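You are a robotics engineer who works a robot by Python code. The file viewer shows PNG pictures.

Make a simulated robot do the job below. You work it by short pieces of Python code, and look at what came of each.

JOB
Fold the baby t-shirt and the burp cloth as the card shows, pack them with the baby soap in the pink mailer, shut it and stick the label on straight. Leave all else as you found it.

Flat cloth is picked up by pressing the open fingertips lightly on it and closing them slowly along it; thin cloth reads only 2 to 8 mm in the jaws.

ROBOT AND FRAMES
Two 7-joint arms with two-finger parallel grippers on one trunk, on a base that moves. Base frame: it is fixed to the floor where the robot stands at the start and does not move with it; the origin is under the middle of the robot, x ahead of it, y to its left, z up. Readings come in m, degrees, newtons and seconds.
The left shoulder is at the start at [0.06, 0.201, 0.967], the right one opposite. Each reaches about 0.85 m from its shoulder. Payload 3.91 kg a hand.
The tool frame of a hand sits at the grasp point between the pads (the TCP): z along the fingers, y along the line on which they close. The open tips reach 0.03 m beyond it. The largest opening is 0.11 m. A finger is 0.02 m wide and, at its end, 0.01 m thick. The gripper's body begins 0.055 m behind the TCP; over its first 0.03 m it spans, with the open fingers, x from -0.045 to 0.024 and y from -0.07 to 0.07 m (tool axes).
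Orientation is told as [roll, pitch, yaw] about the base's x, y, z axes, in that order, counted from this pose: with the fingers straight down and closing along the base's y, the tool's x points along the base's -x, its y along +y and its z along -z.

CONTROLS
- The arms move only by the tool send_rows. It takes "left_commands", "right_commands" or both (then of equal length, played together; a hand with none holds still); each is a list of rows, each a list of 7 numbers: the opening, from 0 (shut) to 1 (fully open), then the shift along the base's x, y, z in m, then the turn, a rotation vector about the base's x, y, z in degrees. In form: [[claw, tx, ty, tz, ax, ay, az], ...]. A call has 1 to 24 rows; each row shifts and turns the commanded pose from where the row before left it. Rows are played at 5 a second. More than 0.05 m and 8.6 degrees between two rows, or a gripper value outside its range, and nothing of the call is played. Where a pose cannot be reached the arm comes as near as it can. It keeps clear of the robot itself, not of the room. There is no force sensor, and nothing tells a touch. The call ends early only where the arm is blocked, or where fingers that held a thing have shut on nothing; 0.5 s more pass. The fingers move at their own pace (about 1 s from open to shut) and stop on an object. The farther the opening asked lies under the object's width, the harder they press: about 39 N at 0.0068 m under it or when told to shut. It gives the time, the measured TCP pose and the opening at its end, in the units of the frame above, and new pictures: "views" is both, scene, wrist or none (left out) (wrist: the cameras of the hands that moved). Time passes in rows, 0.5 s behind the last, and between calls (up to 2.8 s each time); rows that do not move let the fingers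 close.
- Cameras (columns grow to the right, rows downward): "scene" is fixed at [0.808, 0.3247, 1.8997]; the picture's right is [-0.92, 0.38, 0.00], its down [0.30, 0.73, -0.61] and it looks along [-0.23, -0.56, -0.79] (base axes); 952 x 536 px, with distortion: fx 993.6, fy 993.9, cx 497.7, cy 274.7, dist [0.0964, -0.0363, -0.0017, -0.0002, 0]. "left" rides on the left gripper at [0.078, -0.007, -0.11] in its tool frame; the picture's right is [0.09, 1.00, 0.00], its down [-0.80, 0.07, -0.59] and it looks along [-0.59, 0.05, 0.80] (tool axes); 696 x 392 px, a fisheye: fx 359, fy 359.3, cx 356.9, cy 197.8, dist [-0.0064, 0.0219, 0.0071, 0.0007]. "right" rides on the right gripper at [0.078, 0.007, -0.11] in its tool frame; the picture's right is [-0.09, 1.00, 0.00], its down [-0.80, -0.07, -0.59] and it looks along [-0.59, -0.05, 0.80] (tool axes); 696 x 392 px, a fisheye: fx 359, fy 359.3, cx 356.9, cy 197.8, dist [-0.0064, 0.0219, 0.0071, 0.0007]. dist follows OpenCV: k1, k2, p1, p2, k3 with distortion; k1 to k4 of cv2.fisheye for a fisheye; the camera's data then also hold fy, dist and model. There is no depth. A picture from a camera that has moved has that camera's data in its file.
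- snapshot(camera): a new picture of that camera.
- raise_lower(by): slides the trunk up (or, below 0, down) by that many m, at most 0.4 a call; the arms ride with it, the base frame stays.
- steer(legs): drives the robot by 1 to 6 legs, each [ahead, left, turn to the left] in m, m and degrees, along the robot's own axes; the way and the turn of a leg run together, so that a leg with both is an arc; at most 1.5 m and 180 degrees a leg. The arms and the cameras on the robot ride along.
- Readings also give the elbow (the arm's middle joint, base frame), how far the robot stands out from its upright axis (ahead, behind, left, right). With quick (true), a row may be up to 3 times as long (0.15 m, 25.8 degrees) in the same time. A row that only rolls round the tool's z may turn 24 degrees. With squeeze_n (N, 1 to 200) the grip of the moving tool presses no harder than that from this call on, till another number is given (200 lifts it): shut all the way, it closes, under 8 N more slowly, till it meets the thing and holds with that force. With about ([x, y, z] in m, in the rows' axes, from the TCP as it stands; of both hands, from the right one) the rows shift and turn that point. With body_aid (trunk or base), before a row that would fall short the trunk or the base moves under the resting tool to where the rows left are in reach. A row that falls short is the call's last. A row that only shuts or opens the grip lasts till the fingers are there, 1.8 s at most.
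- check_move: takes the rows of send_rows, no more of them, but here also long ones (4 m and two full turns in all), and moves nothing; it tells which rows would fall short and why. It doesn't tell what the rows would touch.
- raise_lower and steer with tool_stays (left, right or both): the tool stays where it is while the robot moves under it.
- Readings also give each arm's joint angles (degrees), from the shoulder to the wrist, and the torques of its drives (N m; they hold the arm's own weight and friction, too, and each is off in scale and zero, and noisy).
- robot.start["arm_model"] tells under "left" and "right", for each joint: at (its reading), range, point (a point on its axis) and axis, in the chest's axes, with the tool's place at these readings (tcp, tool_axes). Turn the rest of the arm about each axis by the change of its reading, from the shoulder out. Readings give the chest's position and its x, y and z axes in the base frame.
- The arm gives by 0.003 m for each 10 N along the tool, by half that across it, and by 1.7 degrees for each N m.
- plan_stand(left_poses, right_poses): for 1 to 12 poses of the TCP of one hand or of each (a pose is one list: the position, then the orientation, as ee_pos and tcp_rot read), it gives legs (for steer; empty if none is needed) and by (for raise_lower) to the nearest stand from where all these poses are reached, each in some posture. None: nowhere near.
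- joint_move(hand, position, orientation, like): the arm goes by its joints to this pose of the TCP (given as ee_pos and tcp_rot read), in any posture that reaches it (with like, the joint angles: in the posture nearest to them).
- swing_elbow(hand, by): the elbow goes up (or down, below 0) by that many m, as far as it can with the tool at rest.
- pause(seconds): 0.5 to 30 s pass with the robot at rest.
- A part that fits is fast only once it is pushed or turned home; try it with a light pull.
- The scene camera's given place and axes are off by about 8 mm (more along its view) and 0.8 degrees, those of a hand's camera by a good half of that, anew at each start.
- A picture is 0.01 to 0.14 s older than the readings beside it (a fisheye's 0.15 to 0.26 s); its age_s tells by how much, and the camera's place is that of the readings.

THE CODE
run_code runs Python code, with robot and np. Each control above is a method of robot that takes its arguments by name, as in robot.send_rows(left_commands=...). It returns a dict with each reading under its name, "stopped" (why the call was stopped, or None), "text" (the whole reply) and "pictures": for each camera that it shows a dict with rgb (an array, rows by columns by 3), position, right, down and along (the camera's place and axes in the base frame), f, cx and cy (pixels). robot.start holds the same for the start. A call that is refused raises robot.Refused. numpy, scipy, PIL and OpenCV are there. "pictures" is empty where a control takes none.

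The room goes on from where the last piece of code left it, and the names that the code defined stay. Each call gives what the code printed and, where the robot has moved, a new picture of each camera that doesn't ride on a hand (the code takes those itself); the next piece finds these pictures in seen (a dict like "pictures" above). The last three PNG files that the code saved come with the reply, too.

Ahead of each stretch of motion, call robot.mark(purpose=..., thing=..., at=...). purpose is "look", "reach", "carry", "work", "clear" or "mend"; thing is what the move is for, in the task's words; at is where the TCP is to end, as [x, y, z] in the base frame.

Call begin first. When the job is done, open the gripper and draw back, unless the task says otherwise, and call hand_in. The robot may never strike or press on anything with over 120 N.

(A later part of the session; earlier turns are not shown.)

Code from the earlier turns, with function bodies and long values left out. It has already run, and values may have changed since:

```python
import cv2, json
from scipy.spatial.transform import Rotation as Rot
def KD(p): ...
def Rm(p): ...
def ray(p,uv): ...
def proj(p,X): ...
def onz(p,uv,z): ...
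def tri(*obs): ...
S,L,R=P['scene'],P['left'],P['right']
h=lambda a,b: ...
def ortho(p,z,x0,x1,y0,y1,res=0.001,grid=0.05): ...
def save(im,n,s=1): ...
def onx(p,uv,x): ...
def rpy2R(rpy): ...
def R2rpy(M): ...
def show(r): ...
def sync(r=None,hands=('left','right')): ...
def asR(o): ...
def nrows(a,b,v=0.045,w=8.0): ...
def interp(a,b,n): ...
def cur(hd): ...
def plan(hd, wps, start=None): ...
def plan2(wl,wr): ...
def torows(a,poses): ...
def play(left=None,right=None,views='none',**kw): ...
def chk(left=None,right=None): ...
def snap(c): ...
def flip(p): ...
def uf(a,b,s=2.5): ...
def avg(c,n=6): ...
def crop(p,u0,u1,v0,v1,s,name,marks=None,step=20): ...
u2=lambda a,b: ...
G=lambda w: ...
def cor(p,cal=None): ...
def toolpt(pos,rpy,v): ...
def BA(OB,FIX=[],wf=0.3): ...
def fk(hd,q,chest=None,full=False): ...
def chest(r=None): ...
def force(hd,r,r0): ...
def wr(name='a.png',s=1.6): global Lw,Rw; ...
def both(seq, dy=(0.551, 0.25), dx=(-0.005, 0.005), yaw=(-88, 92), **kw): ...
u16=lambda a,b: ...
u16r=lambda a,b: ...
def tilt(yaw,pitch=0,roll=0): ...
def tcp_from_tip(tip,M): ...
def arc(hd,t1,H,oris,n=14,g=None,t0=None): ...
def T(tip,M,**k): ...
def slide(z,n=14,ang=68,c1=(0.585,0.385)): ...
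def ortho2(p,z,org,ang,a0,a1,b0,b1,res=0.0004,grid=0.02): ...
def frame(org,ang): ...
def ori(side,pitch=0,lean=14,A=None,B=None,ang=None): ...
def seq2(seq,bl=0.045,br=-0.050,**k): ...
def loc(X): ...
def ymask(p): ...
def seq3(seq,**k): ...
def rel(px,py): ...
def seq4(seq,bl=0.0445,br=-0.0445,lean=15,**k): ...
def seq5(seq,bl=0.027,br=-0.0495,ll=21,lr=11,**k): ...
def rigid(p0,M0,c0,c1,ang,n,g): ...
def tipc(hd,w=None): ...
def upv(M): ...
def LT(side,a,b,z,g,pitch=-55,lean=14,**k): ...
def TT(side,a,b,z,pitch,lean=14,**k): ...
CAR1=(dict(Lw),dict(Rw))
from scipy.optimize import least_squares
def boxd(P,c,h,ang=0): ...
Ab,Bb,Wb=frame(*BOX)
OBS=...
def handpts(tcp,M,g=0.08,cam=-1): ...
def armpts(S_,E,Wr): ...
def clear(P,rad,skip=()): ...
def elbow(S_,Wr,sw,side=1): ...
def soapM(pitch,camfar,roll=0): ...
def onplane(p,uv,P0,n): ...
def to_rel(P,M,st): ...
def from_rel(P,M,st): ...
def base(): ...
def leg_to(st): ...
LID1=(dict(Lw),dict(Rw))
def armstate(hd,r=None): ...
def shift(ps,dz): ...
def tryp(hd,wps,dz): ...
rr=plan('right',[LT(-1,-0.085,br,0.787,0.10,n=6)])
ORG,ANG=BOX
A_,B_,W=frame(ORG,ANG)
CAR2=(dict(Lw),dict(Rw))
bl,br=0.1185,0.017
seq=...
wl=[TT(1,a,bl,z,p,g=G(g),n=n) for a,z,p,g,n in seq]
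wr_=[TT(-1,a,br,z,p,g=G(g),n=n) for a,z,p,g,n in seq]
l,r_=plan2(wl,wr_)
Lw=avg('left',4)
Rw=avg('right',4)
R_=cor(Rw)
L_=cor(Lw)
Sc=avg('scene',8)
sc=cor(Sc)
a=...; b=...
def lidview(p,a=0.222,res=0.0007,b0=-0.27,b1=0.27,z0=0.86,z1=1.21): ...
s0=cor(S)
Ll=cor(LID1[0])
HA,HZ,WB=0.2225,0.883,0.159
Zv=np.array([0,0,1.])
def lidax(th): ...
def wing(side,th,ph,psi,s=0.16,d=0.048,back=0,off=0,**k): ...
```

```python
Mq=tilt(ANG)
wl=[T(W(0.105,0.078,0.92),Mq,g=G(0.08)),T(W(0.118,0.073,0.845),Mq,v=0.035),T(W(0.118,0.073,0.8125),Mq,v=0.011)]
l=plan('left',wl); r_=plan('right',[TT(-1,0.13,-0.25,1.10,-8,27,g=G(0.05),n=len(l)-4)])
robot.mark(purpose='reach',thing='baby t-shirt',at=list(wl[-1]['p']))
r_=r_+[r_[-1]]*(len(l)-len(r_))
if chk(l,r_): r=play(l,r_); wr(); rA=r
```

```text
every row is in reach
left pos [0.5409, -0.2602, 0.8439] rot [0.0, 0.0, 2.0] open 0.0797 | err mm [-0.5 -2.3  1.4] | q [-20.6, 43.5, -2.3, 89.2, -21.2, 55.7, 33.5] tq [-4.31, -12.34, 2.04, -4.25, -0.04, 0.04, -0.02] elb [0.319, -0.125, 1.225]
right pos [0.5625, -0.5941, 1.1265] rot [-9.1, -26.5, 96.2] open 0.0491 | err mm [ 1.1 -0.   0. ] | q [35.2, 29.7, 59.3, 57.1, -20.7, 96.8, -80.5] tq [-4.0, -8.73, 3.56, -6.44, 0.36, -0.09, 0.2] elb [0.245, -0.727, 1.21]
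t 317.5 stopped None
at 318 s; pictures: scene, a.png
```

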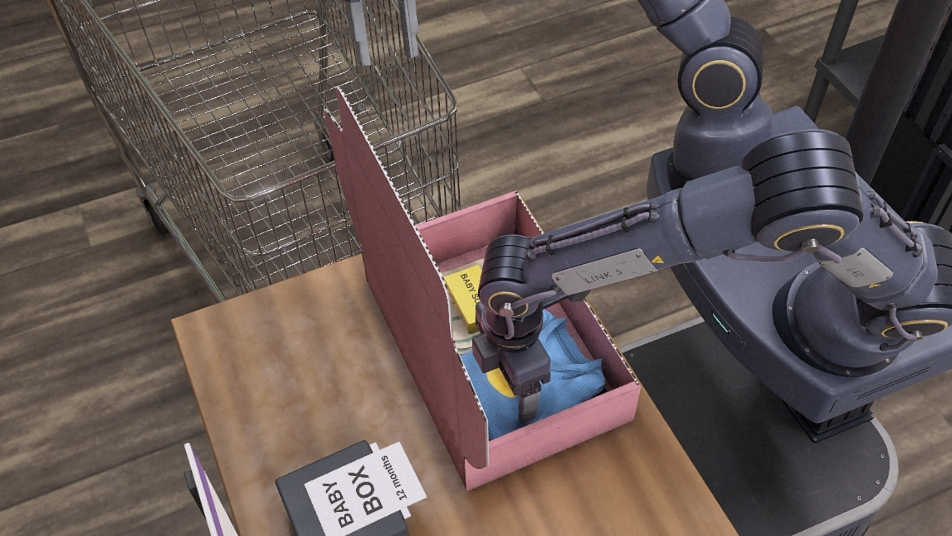

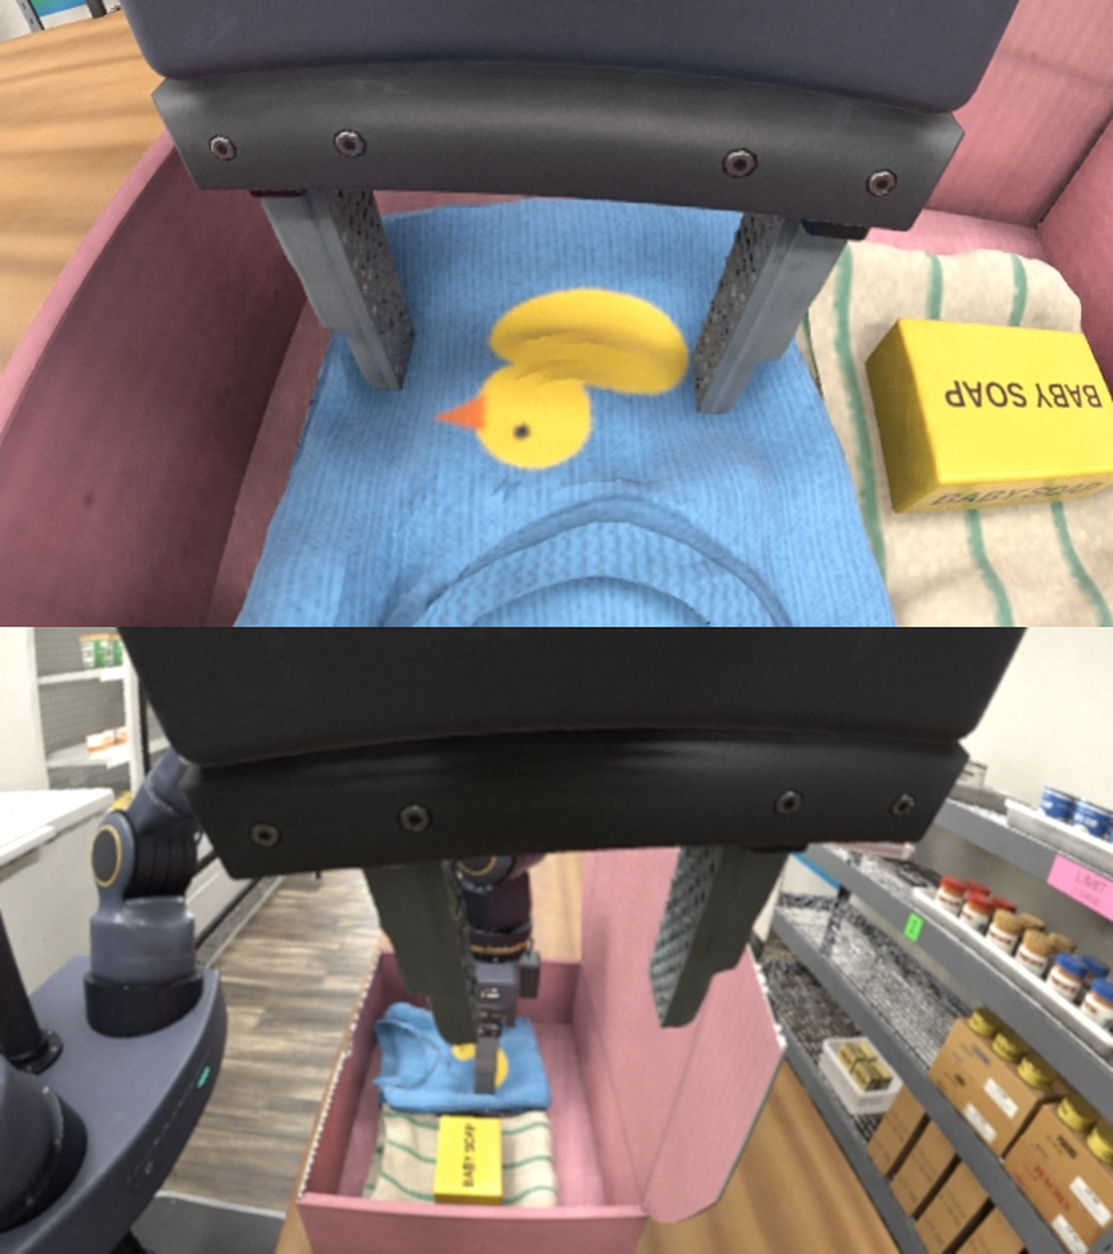

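```python
robot.mark(purpose='work',thing='baby t-shirt',at=list(W(0.142,0.073,0.8425)))
R0=dict(Rw)
r=play(plan('left',[T(W(0.142,0.073,0.8125),Mq,v=0.007)])); wr()
save(np.hstack([cv2.resize(flip(p)[180:392,170:430],None,fx=2.6,fy=2.6,interpolation=cv2.INTER_CUBIC) for p in(R0,Rw)]),'b.png')
```

```text
left pos [0.5643, -0.2592, 0.8441] rot [0.0, 0.2, 2.1] open 0.0797 | err mm [-1.1 -2.1  1.6] | q [-19.4, 46.3, -2.1, 83.4, -20.6, 58.4, 31.5] tq [-4.49, -13.29, 1.88, -4.97, -0.24, -0.23, -0.03] elb [0.331, -0.128, 1.214]
right pos [0.5626, -0.5941, 1.1265] rot [-9.1, -26.5, 96.2] open 0.0491 | err mm [ 1.2 -0.   0. ] | q [35.1, 29.7, 59.2, 57.1, -20.8, 96.9, -80.4] tq [-3.52, -9.17, 3.91, -5.96, 0.46, -0.19, 0.17] elb [0.245, -0.727, 1.21]
t 318.7 stopped None
at 319 s; pictures: scene, a.png, b.png
```

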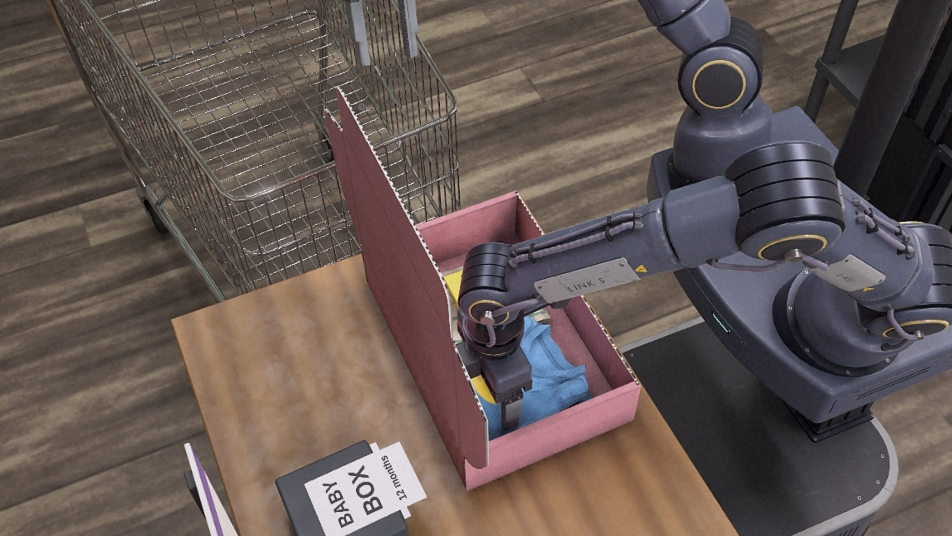

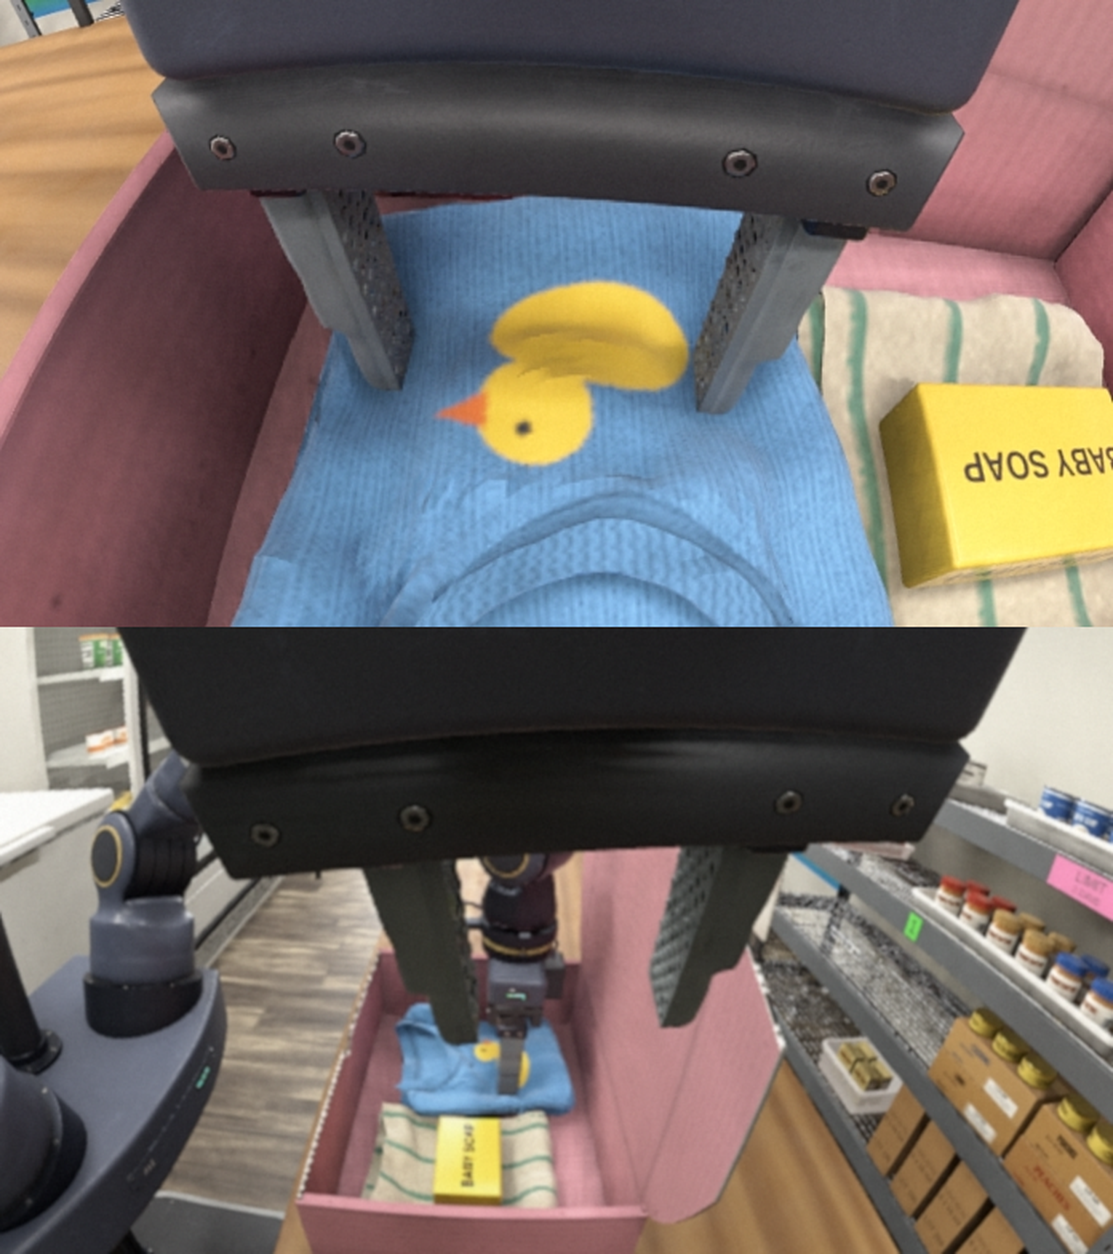

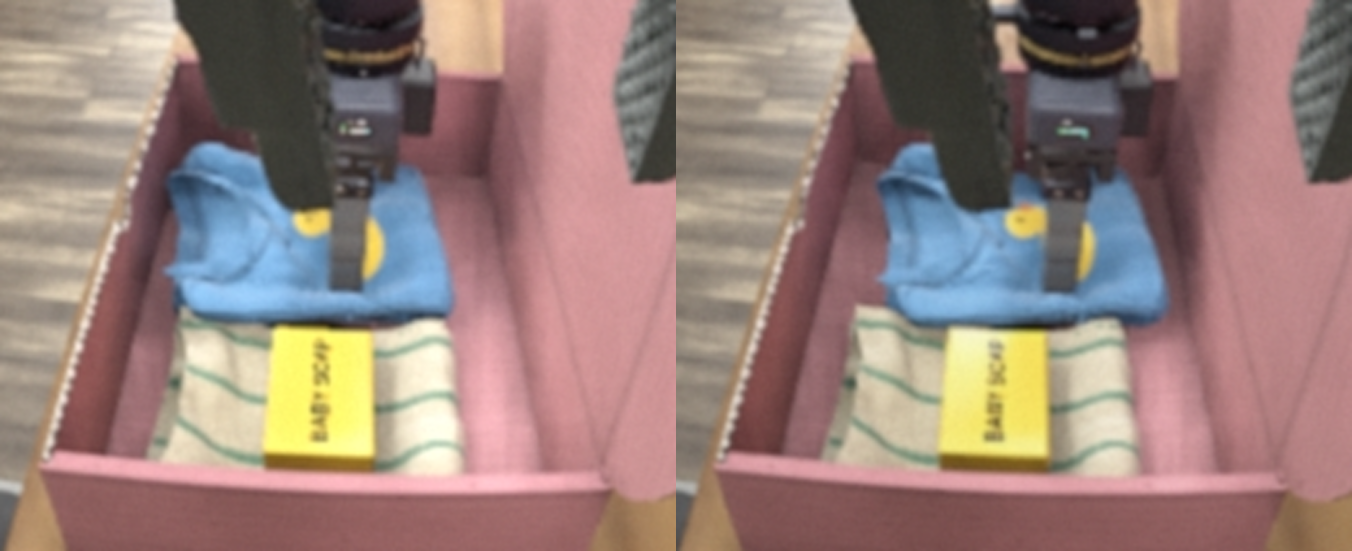

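```python
a=plan('left',[T(W(0.142,0.073,0.84),Mq,v=0.015),T(W(0.12,0.08,0.93),tilt(-8))])
wl=[TT(1,0.12,0.245,1.09,-8,25,g=G(0.05)),wing(1,90,0,33,back=0.075,v=0.03)]
b=plan('left',wl,start=a[-1]); l=a+b
rr=plan('right',[wing(-1,90,0,33,back=0.075,n=6)]); r_=[cur('right')]*(len(l)-len(rr))+rr
robot.mark(purpose='reach',thing='mailer wings',at=list(wl[-1]['p']))
OBS['lid']=(Wb(0.2225,0,0.99),(0.003,0.16,0.19),2); OBS['wing']=(Wb(0.2225,0,0.985),(0.003,0.235,0.09),2)
print([clear(*handpts(p_,M_,g_*0.11),skip=('box',)) for p_,M_,g_ in l[::2]])
if chk(l,r_): r=play(l,r_); wr(); rA=r
```

```text
Traceback (most recent call last):
  File "code122", line 1, in <module>
    a=plan('left',[T(W(0.142,0.073,0.84),Mq,v=0.015),T(W(0.12,0.08,0.93),tilt(-8))])
                                                                         ~~~~^^^^
  File "code17", line 2, in tilt
    def tilt(yaw,pitch=0,roll=0): return Rot.from_euler('x',roll,degrees=True).as_matrix()@Rot.from_euler('y',pitch,degrees=True).as_matrix()@rpy2R([0,0,yaw])
                                                                                                                                              ~~~~~^^^^^^^^^^^
  File "code4", line 7, in rpy2R
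    def rpy2R(rpy): return Rot.from_euler('xyz',rpy,degrees=True).as_matrix()@R0
                           ~~~~~~~~~~~~~~~~~~~~~~~~~~~~~~~~~~~~~~~~~~~~~~~~~~^~~
ValueError: matmul: Input operand 1 does not have enough dimensions (has 0, gufunc core with signature (n?,k),(k,m?)->(n?,m?) requires 1)
at 319 s; pictures: none, as the robot has not moved
```

```python
RW0=R0; R0=np.diag([-1.,1,-1]); print(np.round(tilt(ANG)-Mq,6).max())
a=plan('left',[T(W(0.142,0.073,0.84),Mq,v=0.015),T(W(0.12,0.08,0.93),tilt(-8))])
wl=[TT(1,0.12,0.245,1.09,-8,25,g=G(0.05)),wing(1,90,0,33,back=0.075,v=0.03)]
b=plan('left',wl,start=a[-1]); l=a+b
rr=plan('right',[wing(-1,90,0,33,back=0.075,n=6)]); r_=[cur('right')]*(len(l)-len(rr))+rr
robot.mark(purpose='reach',thing='mailer wings',at=list(wl[-1]['p']))
OBS['lid']=(Wb(0.2225,0,0.99),(0.003,0.16,0.19),2); OBS['wing']=(Wb(0.2225,0,0.985),(0.003,0.235,0.09),2)
cl=[clear(*handpts(p_,M_,g_*0.11),skip=('box',)) for p_,M_,g_ in l]; print(cl[::2])
if chk(l,r_) and min(c[0] for c in cl)>0.005: r=play(l,r_); wr(); rA=r
```

```text
0.0
[(0.017, 'lid'), (0.025, 'lid'), (0.04, 'lid'), (0.055, 'lid'), (0.051, 'wing'), (0.056, 'wing'), (0.059, 'wing'), (0.063, 'wing'), (0.047, 'wing'), (0.029, 'wing')]
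left hand would fall short: row 20 (row 20: joint 6 at its end (1 is at the shoulder); short by 0.013 m and 1.0 degrees; the last pose is in reach with the trunk moved by 0.15 m; with body_aid the robot looks for a place from which the rows are in reach)
right hand would fall short: row 19, 20 (row 19: joint 6 at its end (1 is at the shoulder); short by 0.012 m and 1.0 degrees; the last pose is in reach with the trunk moved by 0.05 m; with body_aid the robot looks for a place from which the rows are in reach)
at 319 s; pictures: scene
```

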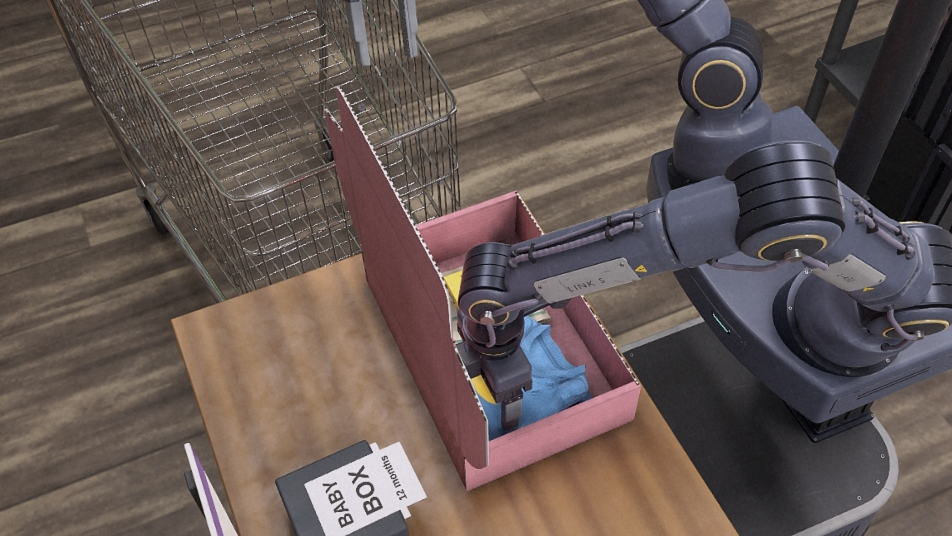

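```python
def pit(w,ang):
    Q=Rot.from_rotvec(B_*np.radians(ang)).as_matrix(); tip=w['p']+0.03*w['o'][:,2]; return dict(w,**T(tip,Q@w['o']))
pre=lambda sd,**k: pit(wing(sd,90,0,30,s=0.168,d=0.098,**k),-7)
wl=[TT(1,0.12,0.235,1.04,-10,22,g=G(0.05)),pre(1,v=0.03)]
b=plan('left',wl,start=a[-1]); l=a+b
rr=plan('right',[pre(-1,n=6)]); r_=[cur('right')]*(len(l)-len(rr))+rr
cl=[clear(*handpts(p_,M_,g_*0.11),skip=('box',)) for p_,M_,g_ in l]; print(cl[::2]); cl2=[clear(*handpts(p_,M_,g_*0.11),skip=('box',)) for p_,M_,g_ in rr]; print(cl2)
ok=chk(l,r_)
for hd,sd,st in(('left',1,l),('right',-1,rr)):
    ps=st[::3]+[st[-1]]+plan(hd,[wing(sd,90.5,0,28),wing(sd,90.5,30,26),wing(sd,90,60,24)],start=st[-1]); print(len(ps)); print(robot.check_move(**{hd+'_commands':torows(cur(hd),ps[:24])})['text'][:200])
```

```text
[(0.017, 'lid'), (0.025, 'lid'), (0.04, 'lid'), (0.055, 'lid'), (0.051, 'wing'), (0.048, 'wing'), (0.054, 'wing'), (0.062, 'wing'), (0.039, 'wing'), (0.008, 'wing')]
[(0.049, 'wing'), (0.033, 'wing'), (0.019, 'wing'), (0.012, 'wing'), (0.016, 'wing'), (0.027, 'wing')]
every row is in reach
18
every row is in reach
13
every row is in reach
at 319 s; pictures: scene
```

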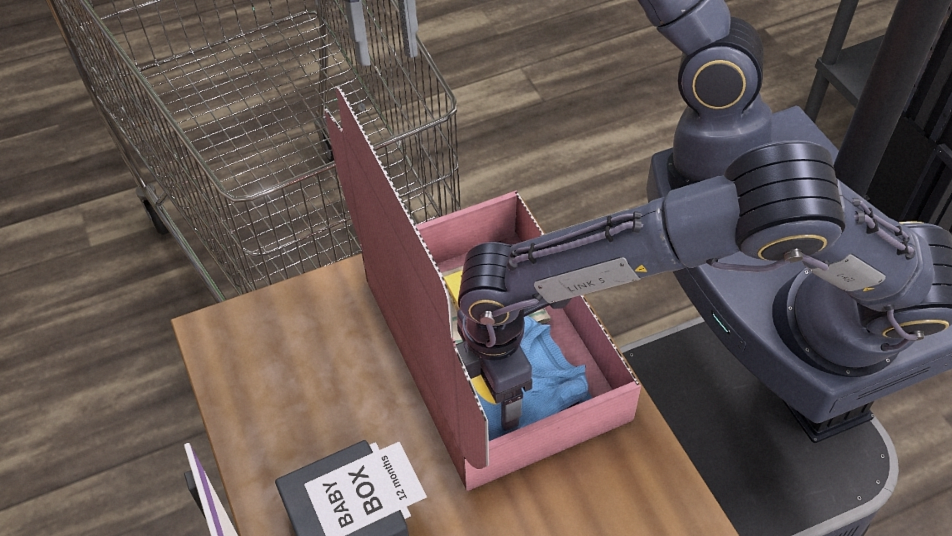

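```python
wl=[TT(1,0.13,0.258,1.04,-10,24,g=G(0.05)),pre(1,v=0.03)]
b=plan('left',wl,start=a[-1]); l=a+b
rr=plan('right',[pre(-1,n=6)]); r_=[cur('right')]*(len(l)-len(rr))+rr
print(min(clear(*handpts(p_,M_,g_*0.11),skip=('box',)) for p_,M_,g_ in l))
robot.mark(purpose='reach',thing='mailer wings',at=list(wl[-1]['p']))
if chk(l,r_): r=play(l,r_); wr(); rA=r
```

```text
(0.014, 'wing')
every row is in reach
left pos [0.636, -0.0565, 1.0771] rot [7.7, -29.7, -91.6] open 0.0497 | err mm [ 0.3 -1.   0.3] | q [13.2, 38.4, 15.6, 40.3, 0.4, 95.7, -92.9] tq [-5.29, -16.44, 2.82, -5.55, 0.45, -0.02, -0.04] elb [0.304, 0.004, 1.199]
right pos [0.6555, -0.5992, 1.0772] rot [-8.1, -29.4, 96.0] open 0.0491 | err mm [ 0.8 -0.   0.4] | q [21.0, 47.6, 52.2, 32.4, -28.6, 102.3, -86.1] tq [-5.38, -11.02, 2.93, -4.76, 0.46, -0.04, 0.13] elb [0.34, -0.697, 1.15]
t 324.4 stopped None
at 324 s; pictures: scene, a.png
```

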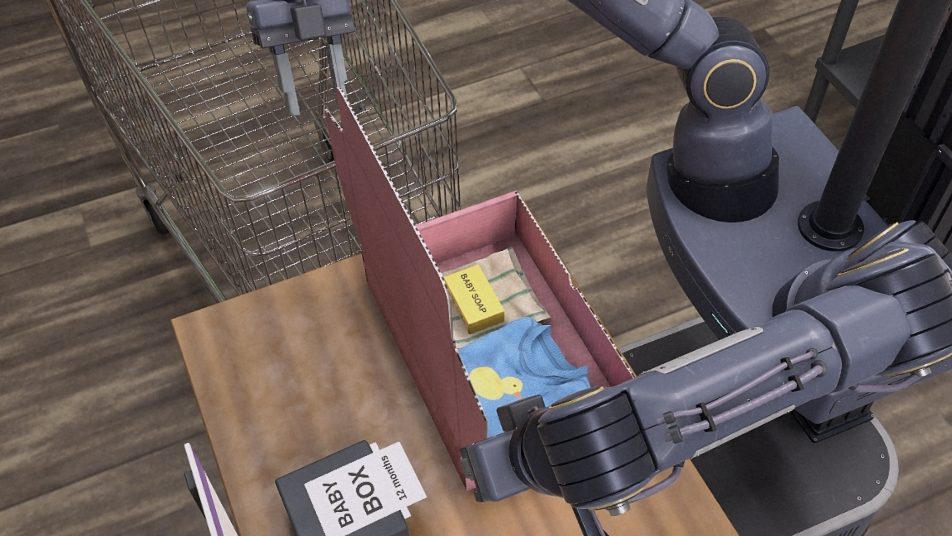

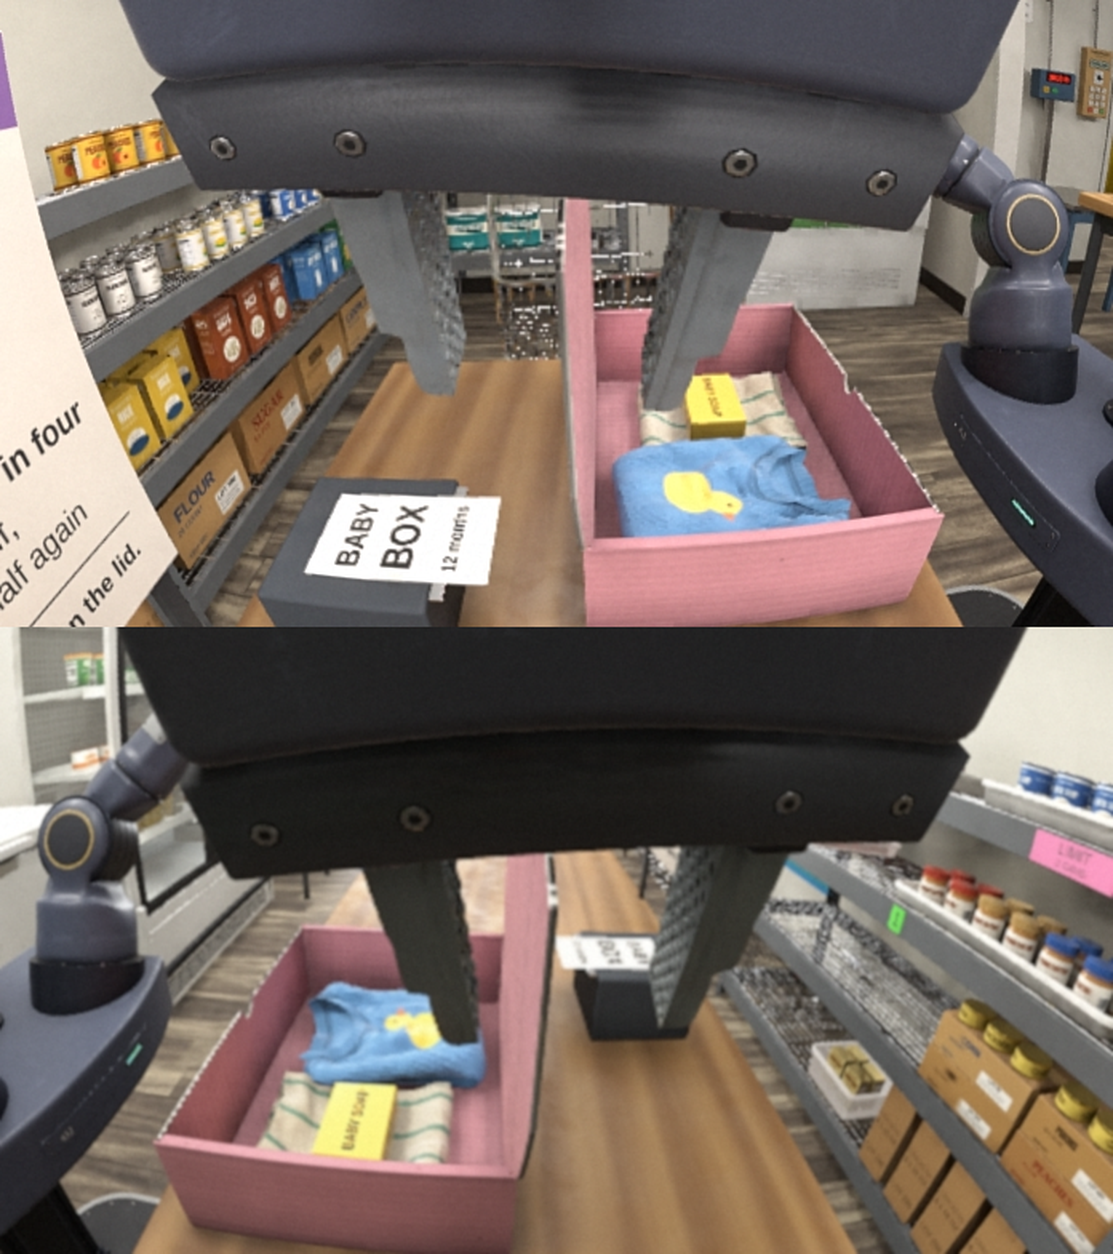

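```python
Lw=avg('left',4);Lw['cam']='left';Rw=avg('right',4);Rw['cam']='right'; EDG=(dict(Lw),dict(Rw)); L_=cor(Lw);R_=cor(Rw)
def zoom(p,x0,x1,y0,y1,s):
    f=flip(p); im=cv2.resize(f[y0:y1,x0:x1],None,fx=s,fy=s,interpolation=cv2.INTER_CUBIC)
    for x in range((x0//10+1)*10,x1,10):
        X=int((x-x0+.5)*s); cv2.line(im,(X,0),(X,8),(255,255,0),1); cv2.putText(im,str(x),(X-12,20),0,0.35,(255,255,0),1)
    for y in range((y0//20+1)*20,y1,20):
        Y=int((y-y0+.5)*s); cv2.line(im,(0,Y),(8,Y),(255,255,0),1); cv2.putText(im,str(y),(10,Y+4),0,0.35,(255,255,0),1)
    return im
def uf(x,y): return (695-x,391-y)
def onb(p,uv,b): return loc(onplane(p,uv,W(0,b,0),B_))
def model_pts(th,side,ph=0):
    sh,nh=lidax(th); p=np.radians(ph); w=side*B_*np.cos(p)+nh*np.sin(p)
    return np.array([W(HA,side*WB,HZ)+sh*s+w*d for s,d in[(0,0),(0.022,0.035),(0.052,0.055),(0.107,0.075),(0.15,0.075),(0.187,0.075),(0.22,0)]])
ims=[]
for p,q,sd,(x0,x1) in((Lw,L_,1,(320,410)),(Rw,R_,-1,(290,380))):
    im=zoom(p,x0,x1,115,365,5)
    for u in proj(q,model_pts(90,sd)):
        x,y=695-u[0],391-u[1]; cv2.circle(im,(int((x-x0+.5)*5),int((y-115+.5)*5)),3,(0,255,0),-1)
    ims.append(im)
save(np.hstack(ims),'b.png')
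```

```text
at 324 s; pictures: b.png
```

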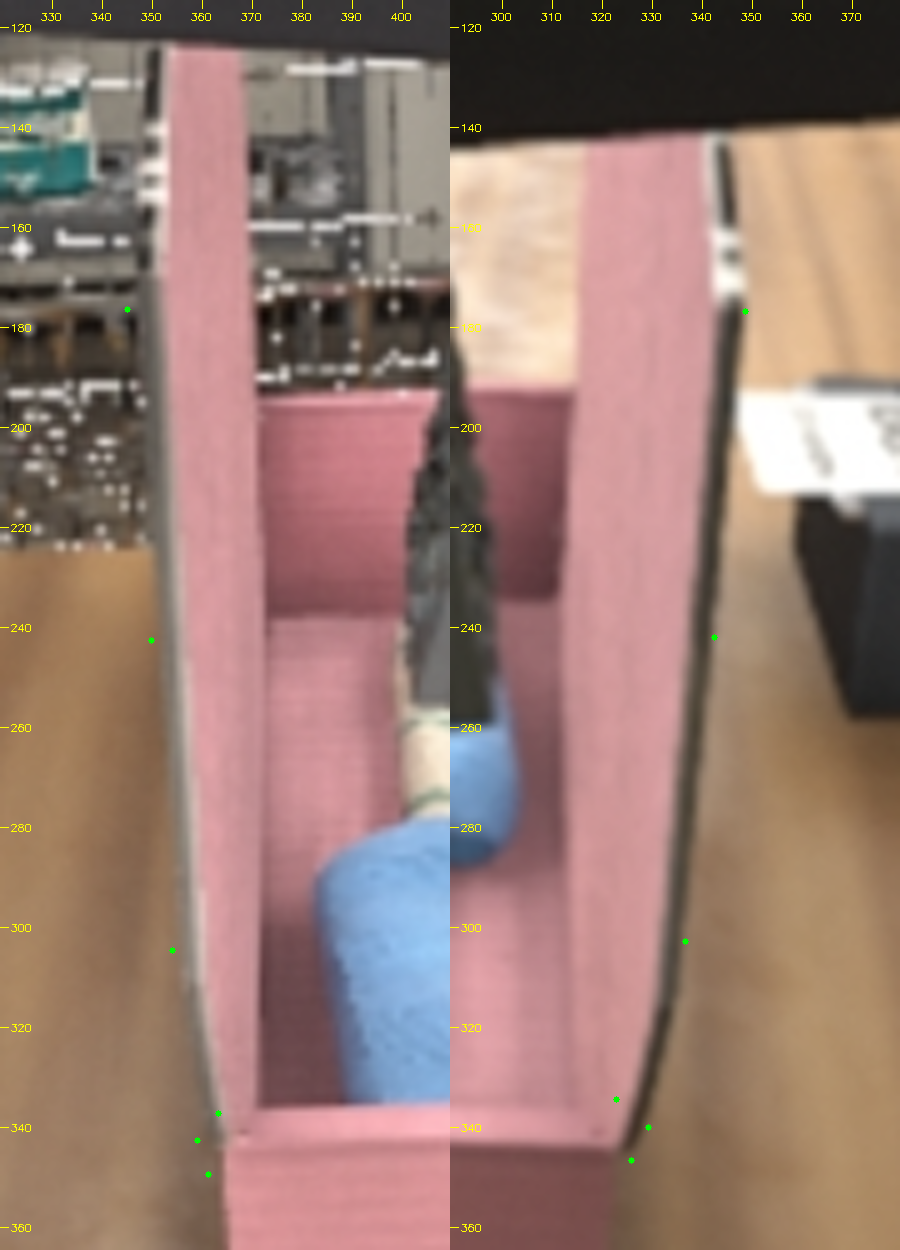

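```python
HA=0.2205
l,r_=plan2([wing(1,90,0,28,g=G(0.02),n=4),wing(1,90,0,28,g=G(0.0075),n=2)],[wing(-1,90,0,28,g=G(0.02),n=4),wing(-1,90,0,28,g=G(0.0075),n=2)])
def foldrows(sd,phs,th=90,g=0.0075):
    out=[]
    for ph in phs:
        w=wing(sd,th,ph,28-ph*0.11); out.append((w['p'],w['o'],G(g)))
    return out
l2=foldrows(1,np.arange(5,46,5)); r2=foldrows(-1,np.arange(5,46,5))
if chk(l+l2,r_+r2):
    r=play(l,r_); rA=r
    robot.mark(purpose='work',thing='mailer wings',at=list(wing(1,90,125,14)['p']))
    r=play(l2,r2); wr(); print(force('left',r,rA),force('right',r,rA))
```

```text
every row is in reach
left pos [0.6386, -0.1076, 1.0693] rot [-0.4, -27.9, -87.7] open 0.0081 | err mm [-0.  -1.2 -0.2] | q [6.3, 42.6, 14.3, 37.3, -1.8, 100.0, -84.7] tq [-5.62, -16.57, 2.72, -5.47, 0.43, 0.06, -0.04] elb [0.327, -0.023, 1.192]
right pos [0.654, -0.5485, 1.0698] rot [0.1, -28.2, 92.1] open 0.0073 | err mm [-0.1 -0.2  0.3] | q [13.4, 50.7, 49.3, 29.8, -29.4, 106.4, -79.1] tq [-5.03, -11.62, 3.03, -4.06, 0.49, -0.13, 0.19] elb [0.361, -0.665, 1.147]
t 327.1 stopped None
left pos [0.597, -0.127, 1.0705] rot [-0.2, -23.2, -42.7] open 0.0076 | err mm [-0.1  0.7 -0.1] | q [-3.0, 22.0, 4.6, 71.4, -7.5, 70.6, -37.8] tq [-5.95, -11.21, 3.9, -5.44, 0.69, -0.3, 0.04] elb [0.226, -0.032, 1.263]
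right pos [0.611, -0.5307, 1.07] rot [0.0, -22.8, 47.0] open 0.0084 | err mm [-0.2 -0.8 -0.6] | q [21.0, 29.4, 45.0, 68.1, -28.7, 76.5, -28.1] tq [-5.65, -9.22, 4.88, -7.12, 0.58, -0.97, 0.25] elb [0.262, -0.692, 1.223]
t 329.3 stopped None
[-5.2  4.1  6.7] [-5.6 -2.4 -0.1]
at 329 s; pictures: scene, a.png
```

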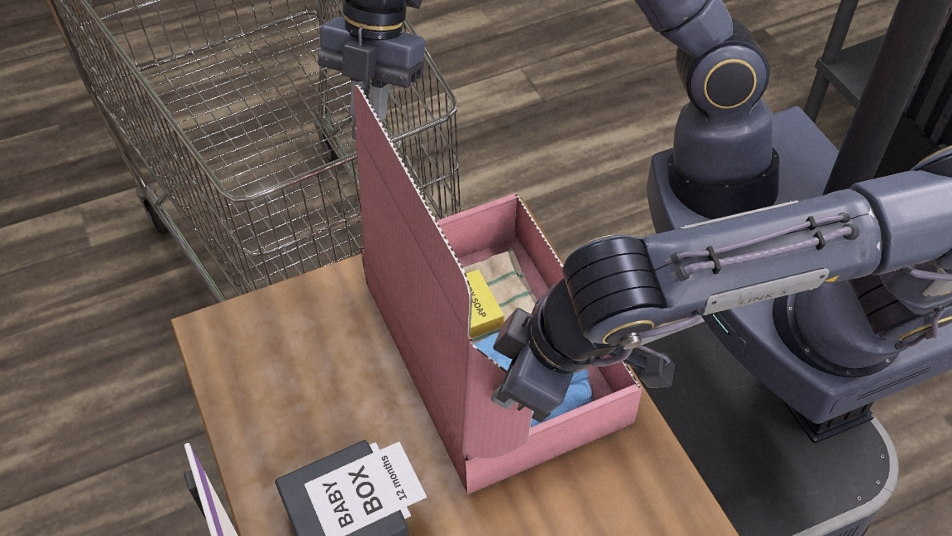

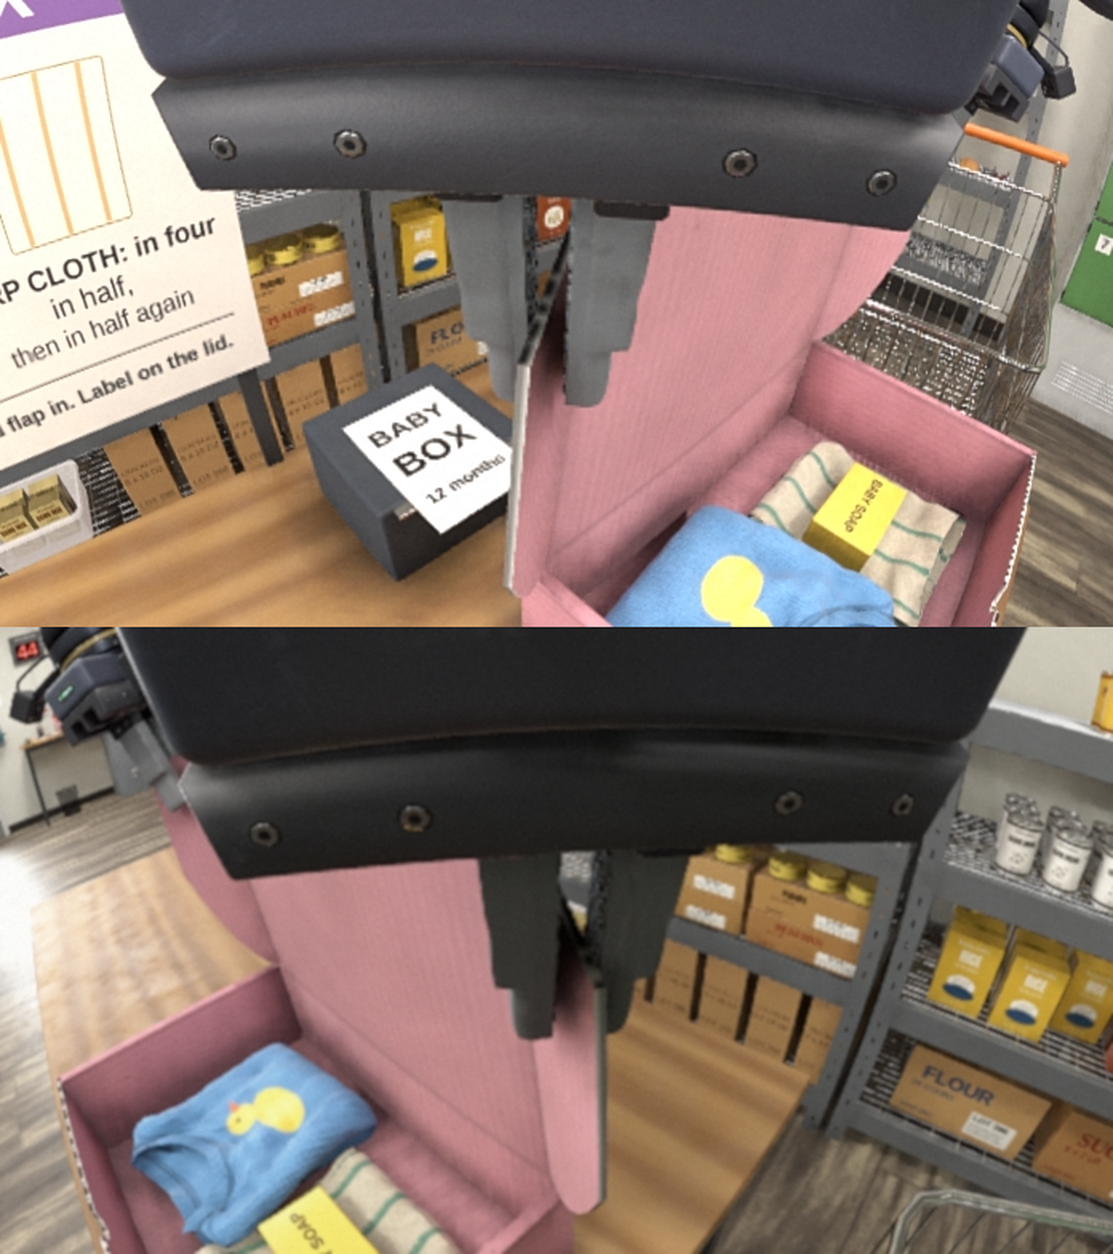

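```python
WPROF=[(0.001,0),(0.004,0.010),(0.024,0.034),(0.052,0.054),(0.082,0.069),(0.107,0.075),(0.15,0.075),(0.189,0.075),(0.219,0.0)]
FPROF=[(0,0.154),(0.057,0.154),(0.071,0.148),(0.077,0.134)]
LS=0.220
def model(st):
    A,B,Wm=frame((st['x'],st['y']),st['ang']); t=np.radians(st['th']); sh=-A*np.cos(t)+Zv*np.sin(t); nh=-A*np.sin(t)-Zv*np.cos(t); H=Wm(HA,0,HZ); L={}
    L['rim']=np.array([Wm(-0.003,0.170,0.882),Wm(-0.003,-0.170,0.882),Wm(0.222,-0.170,0.882),Wm(0.222,0.170,0.882),Wm(-0.003,0.170,0.882)])
    L['rimi']=np.array([Wm(0,0.161,0.882),Wm(0,-0.161,0.882),Wm(0.219,-0.161,0.882),Wm(0.219,0.161,0.882),Wm(0,0.161,0.882)])
    L['lid']=np.array([H+B*WB,H+B*WB+sh*LS,H-B*WB+sh*LS,H-B*WB])
    for k,sd in(('wl',1),('wr',-1)):
        p=np.radians(st[k]); w=sd*B*np.cos(p)+nh*np.sin(p); L[k]=np.array([H+sd*B*WB+sh*s+w*d for s,d in WPROF])
    p=np.radians(st['fl']); f=sh*np.cos(p)+nh*np.sin(p)
    L['fl']=np.array([H+sh*LS+f*u+B*b for u,b in FPROF]+[H+sh*LS+f*u-B*b for u,b in FPROF[::-1]])
    return L
def overlay(p,st,s=1.6,fl=True,box=None):
    q=cor(p); im=flip(p) if fl else p['rgb']; H_,W_=im.shape[:2]; x0,x1,y0,y1=box or (0,W_,0,H_)
    im=cv2.resize(np.ascontiguousarray(im[y0:y1,x0:x1]),None,fx=s,fy=s,interpolation=cv2.INTER_CUBIC)
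    for k,P in model(st).items():
        D=np.vstack([np.linspace(a,b,max(2,int(np.linalg.norm(b-a)/0.008))) for a,b in zip(P[:-1],P[1:])])
        D=D[(D-q['position'])@q['along']>0.02]
        if not len(D): continue
        for u in proj(q,D):
            x,y=(W_-1-u[0],H_-1-u[1]) if fl else u
            if np.isfinite(x+y) and abs(x)<3000 and abs(y)<3000: cv2.circle(im,(int((x-x0+.5)*s),int((y-y0+.5)*s)),1,(0,255,0) if k[0]!='r' else (0,0,255),-1)
    return im
def shots(n=1):
    global Lw,Rw,Sc
    Lw=avg('left',n);Lw['cam']='left';Rw=avg('right',n);Rw['cam']='right';Sc=avg('scene',n);Sc['cam']='scene'
def ov(st,box=(300,720,60,520)):
    save(np.vstack([overlay(Lw,st),overlay(Rw,st)]),'a.png'); save(overlay(Sc,st,2.4,False,box),'b.png')
def fit(st,obs,keys):
    def res(v):
        s=dict(st,**dict(zip(keys,v))); M=model(s); out=[]
        for p,k,i,uv in obs:
            q=cor(p)
            if i is not None: out+=list(proj(q,M[k][i][None])[0]-np.array(uv))
            else:
                P=M[k]; D=np.vstack([np.linspace(a,b,60) for a,b in zip(P[:-1],P[1:])]); U=proj(q,D); d=np.linalg.norm(U-np.array(uv),axis=1); j=min(np.argmin(d),len(U)-2); t=U[j+1]-U[j]
                if np.linalg.norm(t)<1e-9: t=U[j]-U[j-1]
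                t/=np.linalg.norm(t); e=np.array(uv)-U[j]; out.append(t[0]*e[1]-t[1]*e[0])
        return np.array(out)
    o=least_squares(res,[st[k] for k in keys],x_scale=[0.001 if k in'xy' else 1 for k in keys],loss='soft_l1',f_scale=2)
    s=dict(st,**{k:round(float(v),4) for k,v in zip(keys,o.x)}); print(s,np.round(o.fun,1)); return s
shots(2)
BS=dict(x=0.426,y=-0.335,ang=2.0,th=86,wl=32,wr=32,fl=0)
BS=fit(BS,[(Lw,'wl',7,u16(524,365)),(Rw,'wr',7,u16r(600,988)),(Lw,'rim',1,u16(1035,455)),(Rw,'rim',0,u16r(58,1080)),(Lw,'wl',None,u16(510,560)),(Rw,'wr',None,u16r(604,1170)),(Rw,'wl',None,u16r(205,890)),(Lw,'wr',None,u16(880,280)),(Sc,'fl',None,(410,178)),(Lw,'rimi',2,u16(815,343)),(Rw,'rimi',3,u16r(278,968))],['x','y','ang','th','wl','wr'])
ov(BS)
```

```text
Traceback (most recent call last):
  File "code128", line 45, in <module>
    BS=fit(BS,[(Lw,'wl',7,u16(524,365)),(Rw,'wr',7,u16r(600,988)),(Lw,'rim',1,u16(1035,455)),(Rw,'rim',0,u16r(58,1080)),(Lw,'wl',None,u16(510,560)),(Rw,'wr',None,u16r(604,1170)),(Rw,'wl',None,u16r(205,890)),(Lw,'wr',None,u16(880,280)),(Sc,'fl',None,(410,178)),(Lw,'rimi',2,u16(815,343)),(Rw,'rimi',3,u16r(278,968))],['x','y','ang','th','wl','wr'])
                          ~~~^^^^^^^^^
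  File "code15", line 2, in <lambda>
    u16=lambda a,b:uf(a,b,1.6)
                   ~~^^^^^^^^^
TypeError: uf() takes 2 positional arguments but 3 were given
at 329 s; pictures: none, as the robot has not moved
```

```python
def uf(a,b,s=1): return (695-((a+.5)/s-.5),391-((b+.5)/s-.5))
print(u16(500,300),u16r(500,927))
BS=fit(BS,[(Lw,'wl',7,u16(524,365)),(Rw,'wr',7,u16r(600,988)),(Lw,'rim',1,u16(1035,455)),(Rw,'rim',0,u16r(58,1080)),(Lw,'wl',None,u16(510,560)),(Rw,'wr',None,u16r(604,1170)),(Rw,'wl',None,u16r(205,890)),(Lw,'wr',None,u16(880,280)),(Sc,'fl',None,(410,178)),(Lw,'rimi',2,u16(815,343)),(Rw,'rimi',3,u16r(278,968))],['x','y','ang','th','wl','wr'])
ov(BS)
```

```text
(382.6875, 203.6875) (382.6875, 203.6875)
{'x': 0.4362, 'y': -0.3378, 'ang': 2.714, 'th': 85.295, 'wl': 35.9381, 'wr': 39.7815, 'fl': 0} [-0.5 -0.4 -0.2 -0.4  0.1 -1.4 -0.1 -3.6  1.7 -0.3  8.  -7.2  2.1  2.1 -0.5 -1.9  0.7]
at 329 s; pictures: a.png, b.png
```

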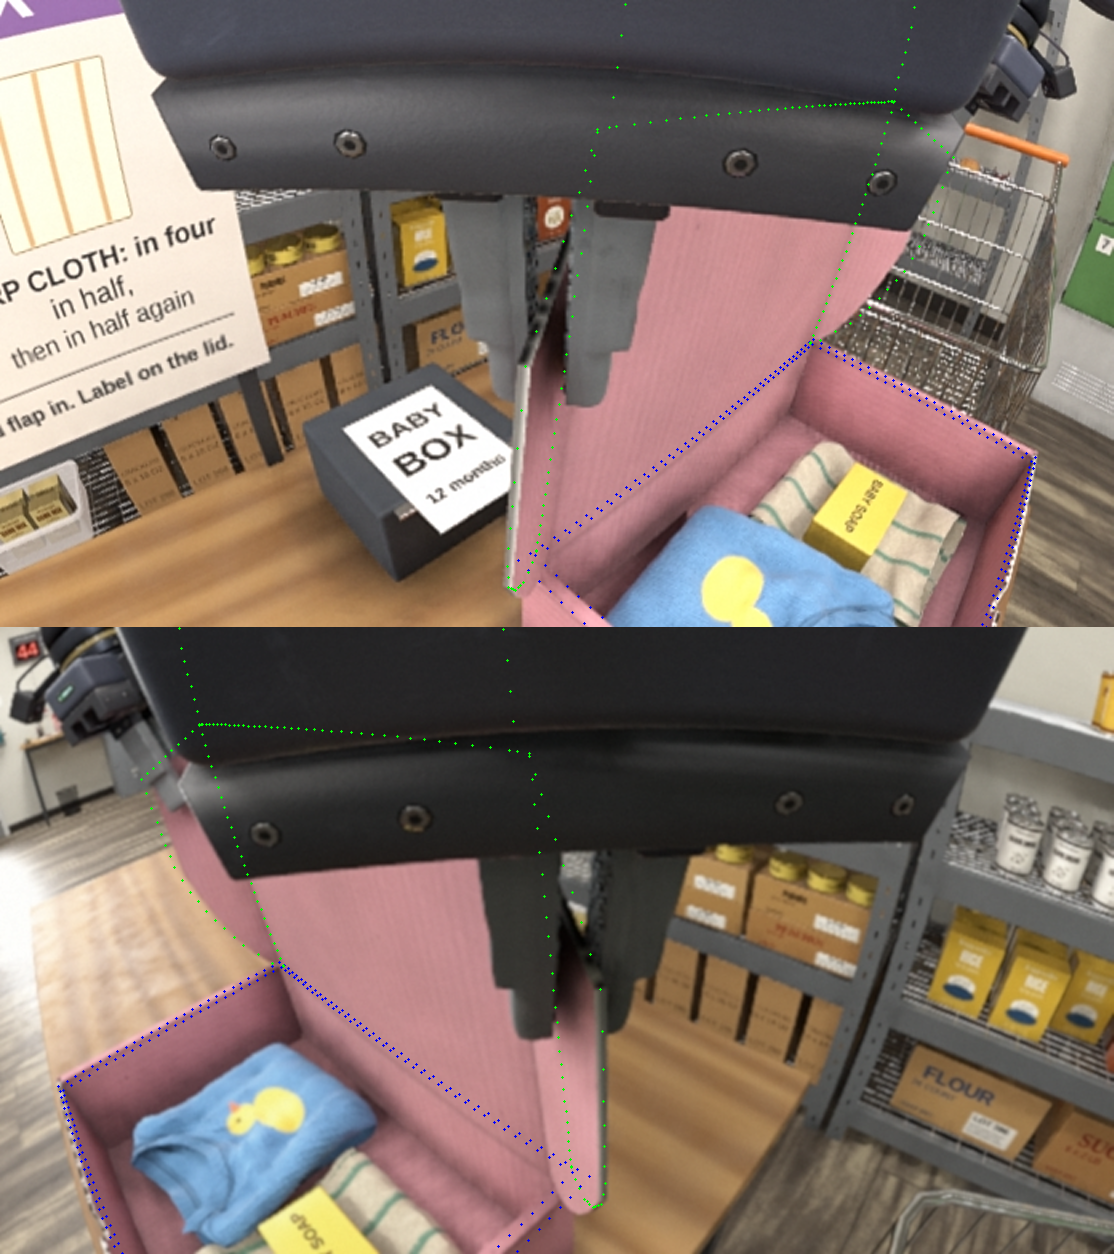

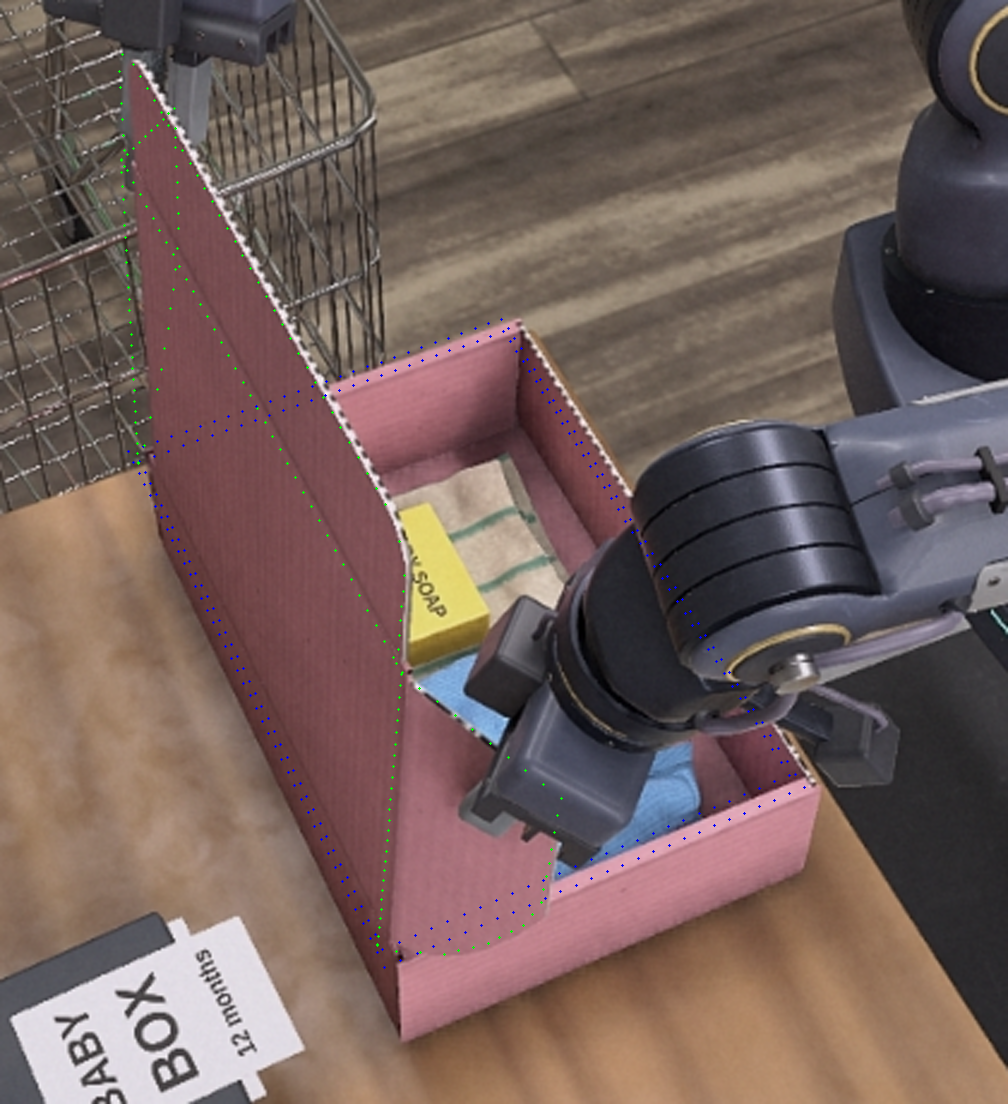

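```python
BS=dict(x=0.4255,y=-0.333,ang=2.0,th=86,wl=32,wr=32,fl=0)
BS=fit(BS,[(Lw,'wl',7,u16(524,365)),(Rw,'wr',7,u16r(600,988)),(Lw,'wl',None,u16(510,560)),(Rw,'wr',None,u16r(604,1170)),(Rw,'wl',None,u16r(205,890)),(Lw,'wr',None,u16(880,280)),(Sc,'fl',None,(410,178)),(Sc,'lid',1,(470,340))],['th','wl','wr'])
ov(BS)
```

```text
{'x': 0.4255, 'y': -0.333, 'ang': 2.0, 'th': 86.9965, 'wl': 36.3423, 'wr': 33.8665, 'fl': 0} [  1.2  -3.3  -1.1   1.   -0.5   1.6  11.8 -11.    0.4   0.1   1. ]
at 329 s; pictures: a.png, b.png
```

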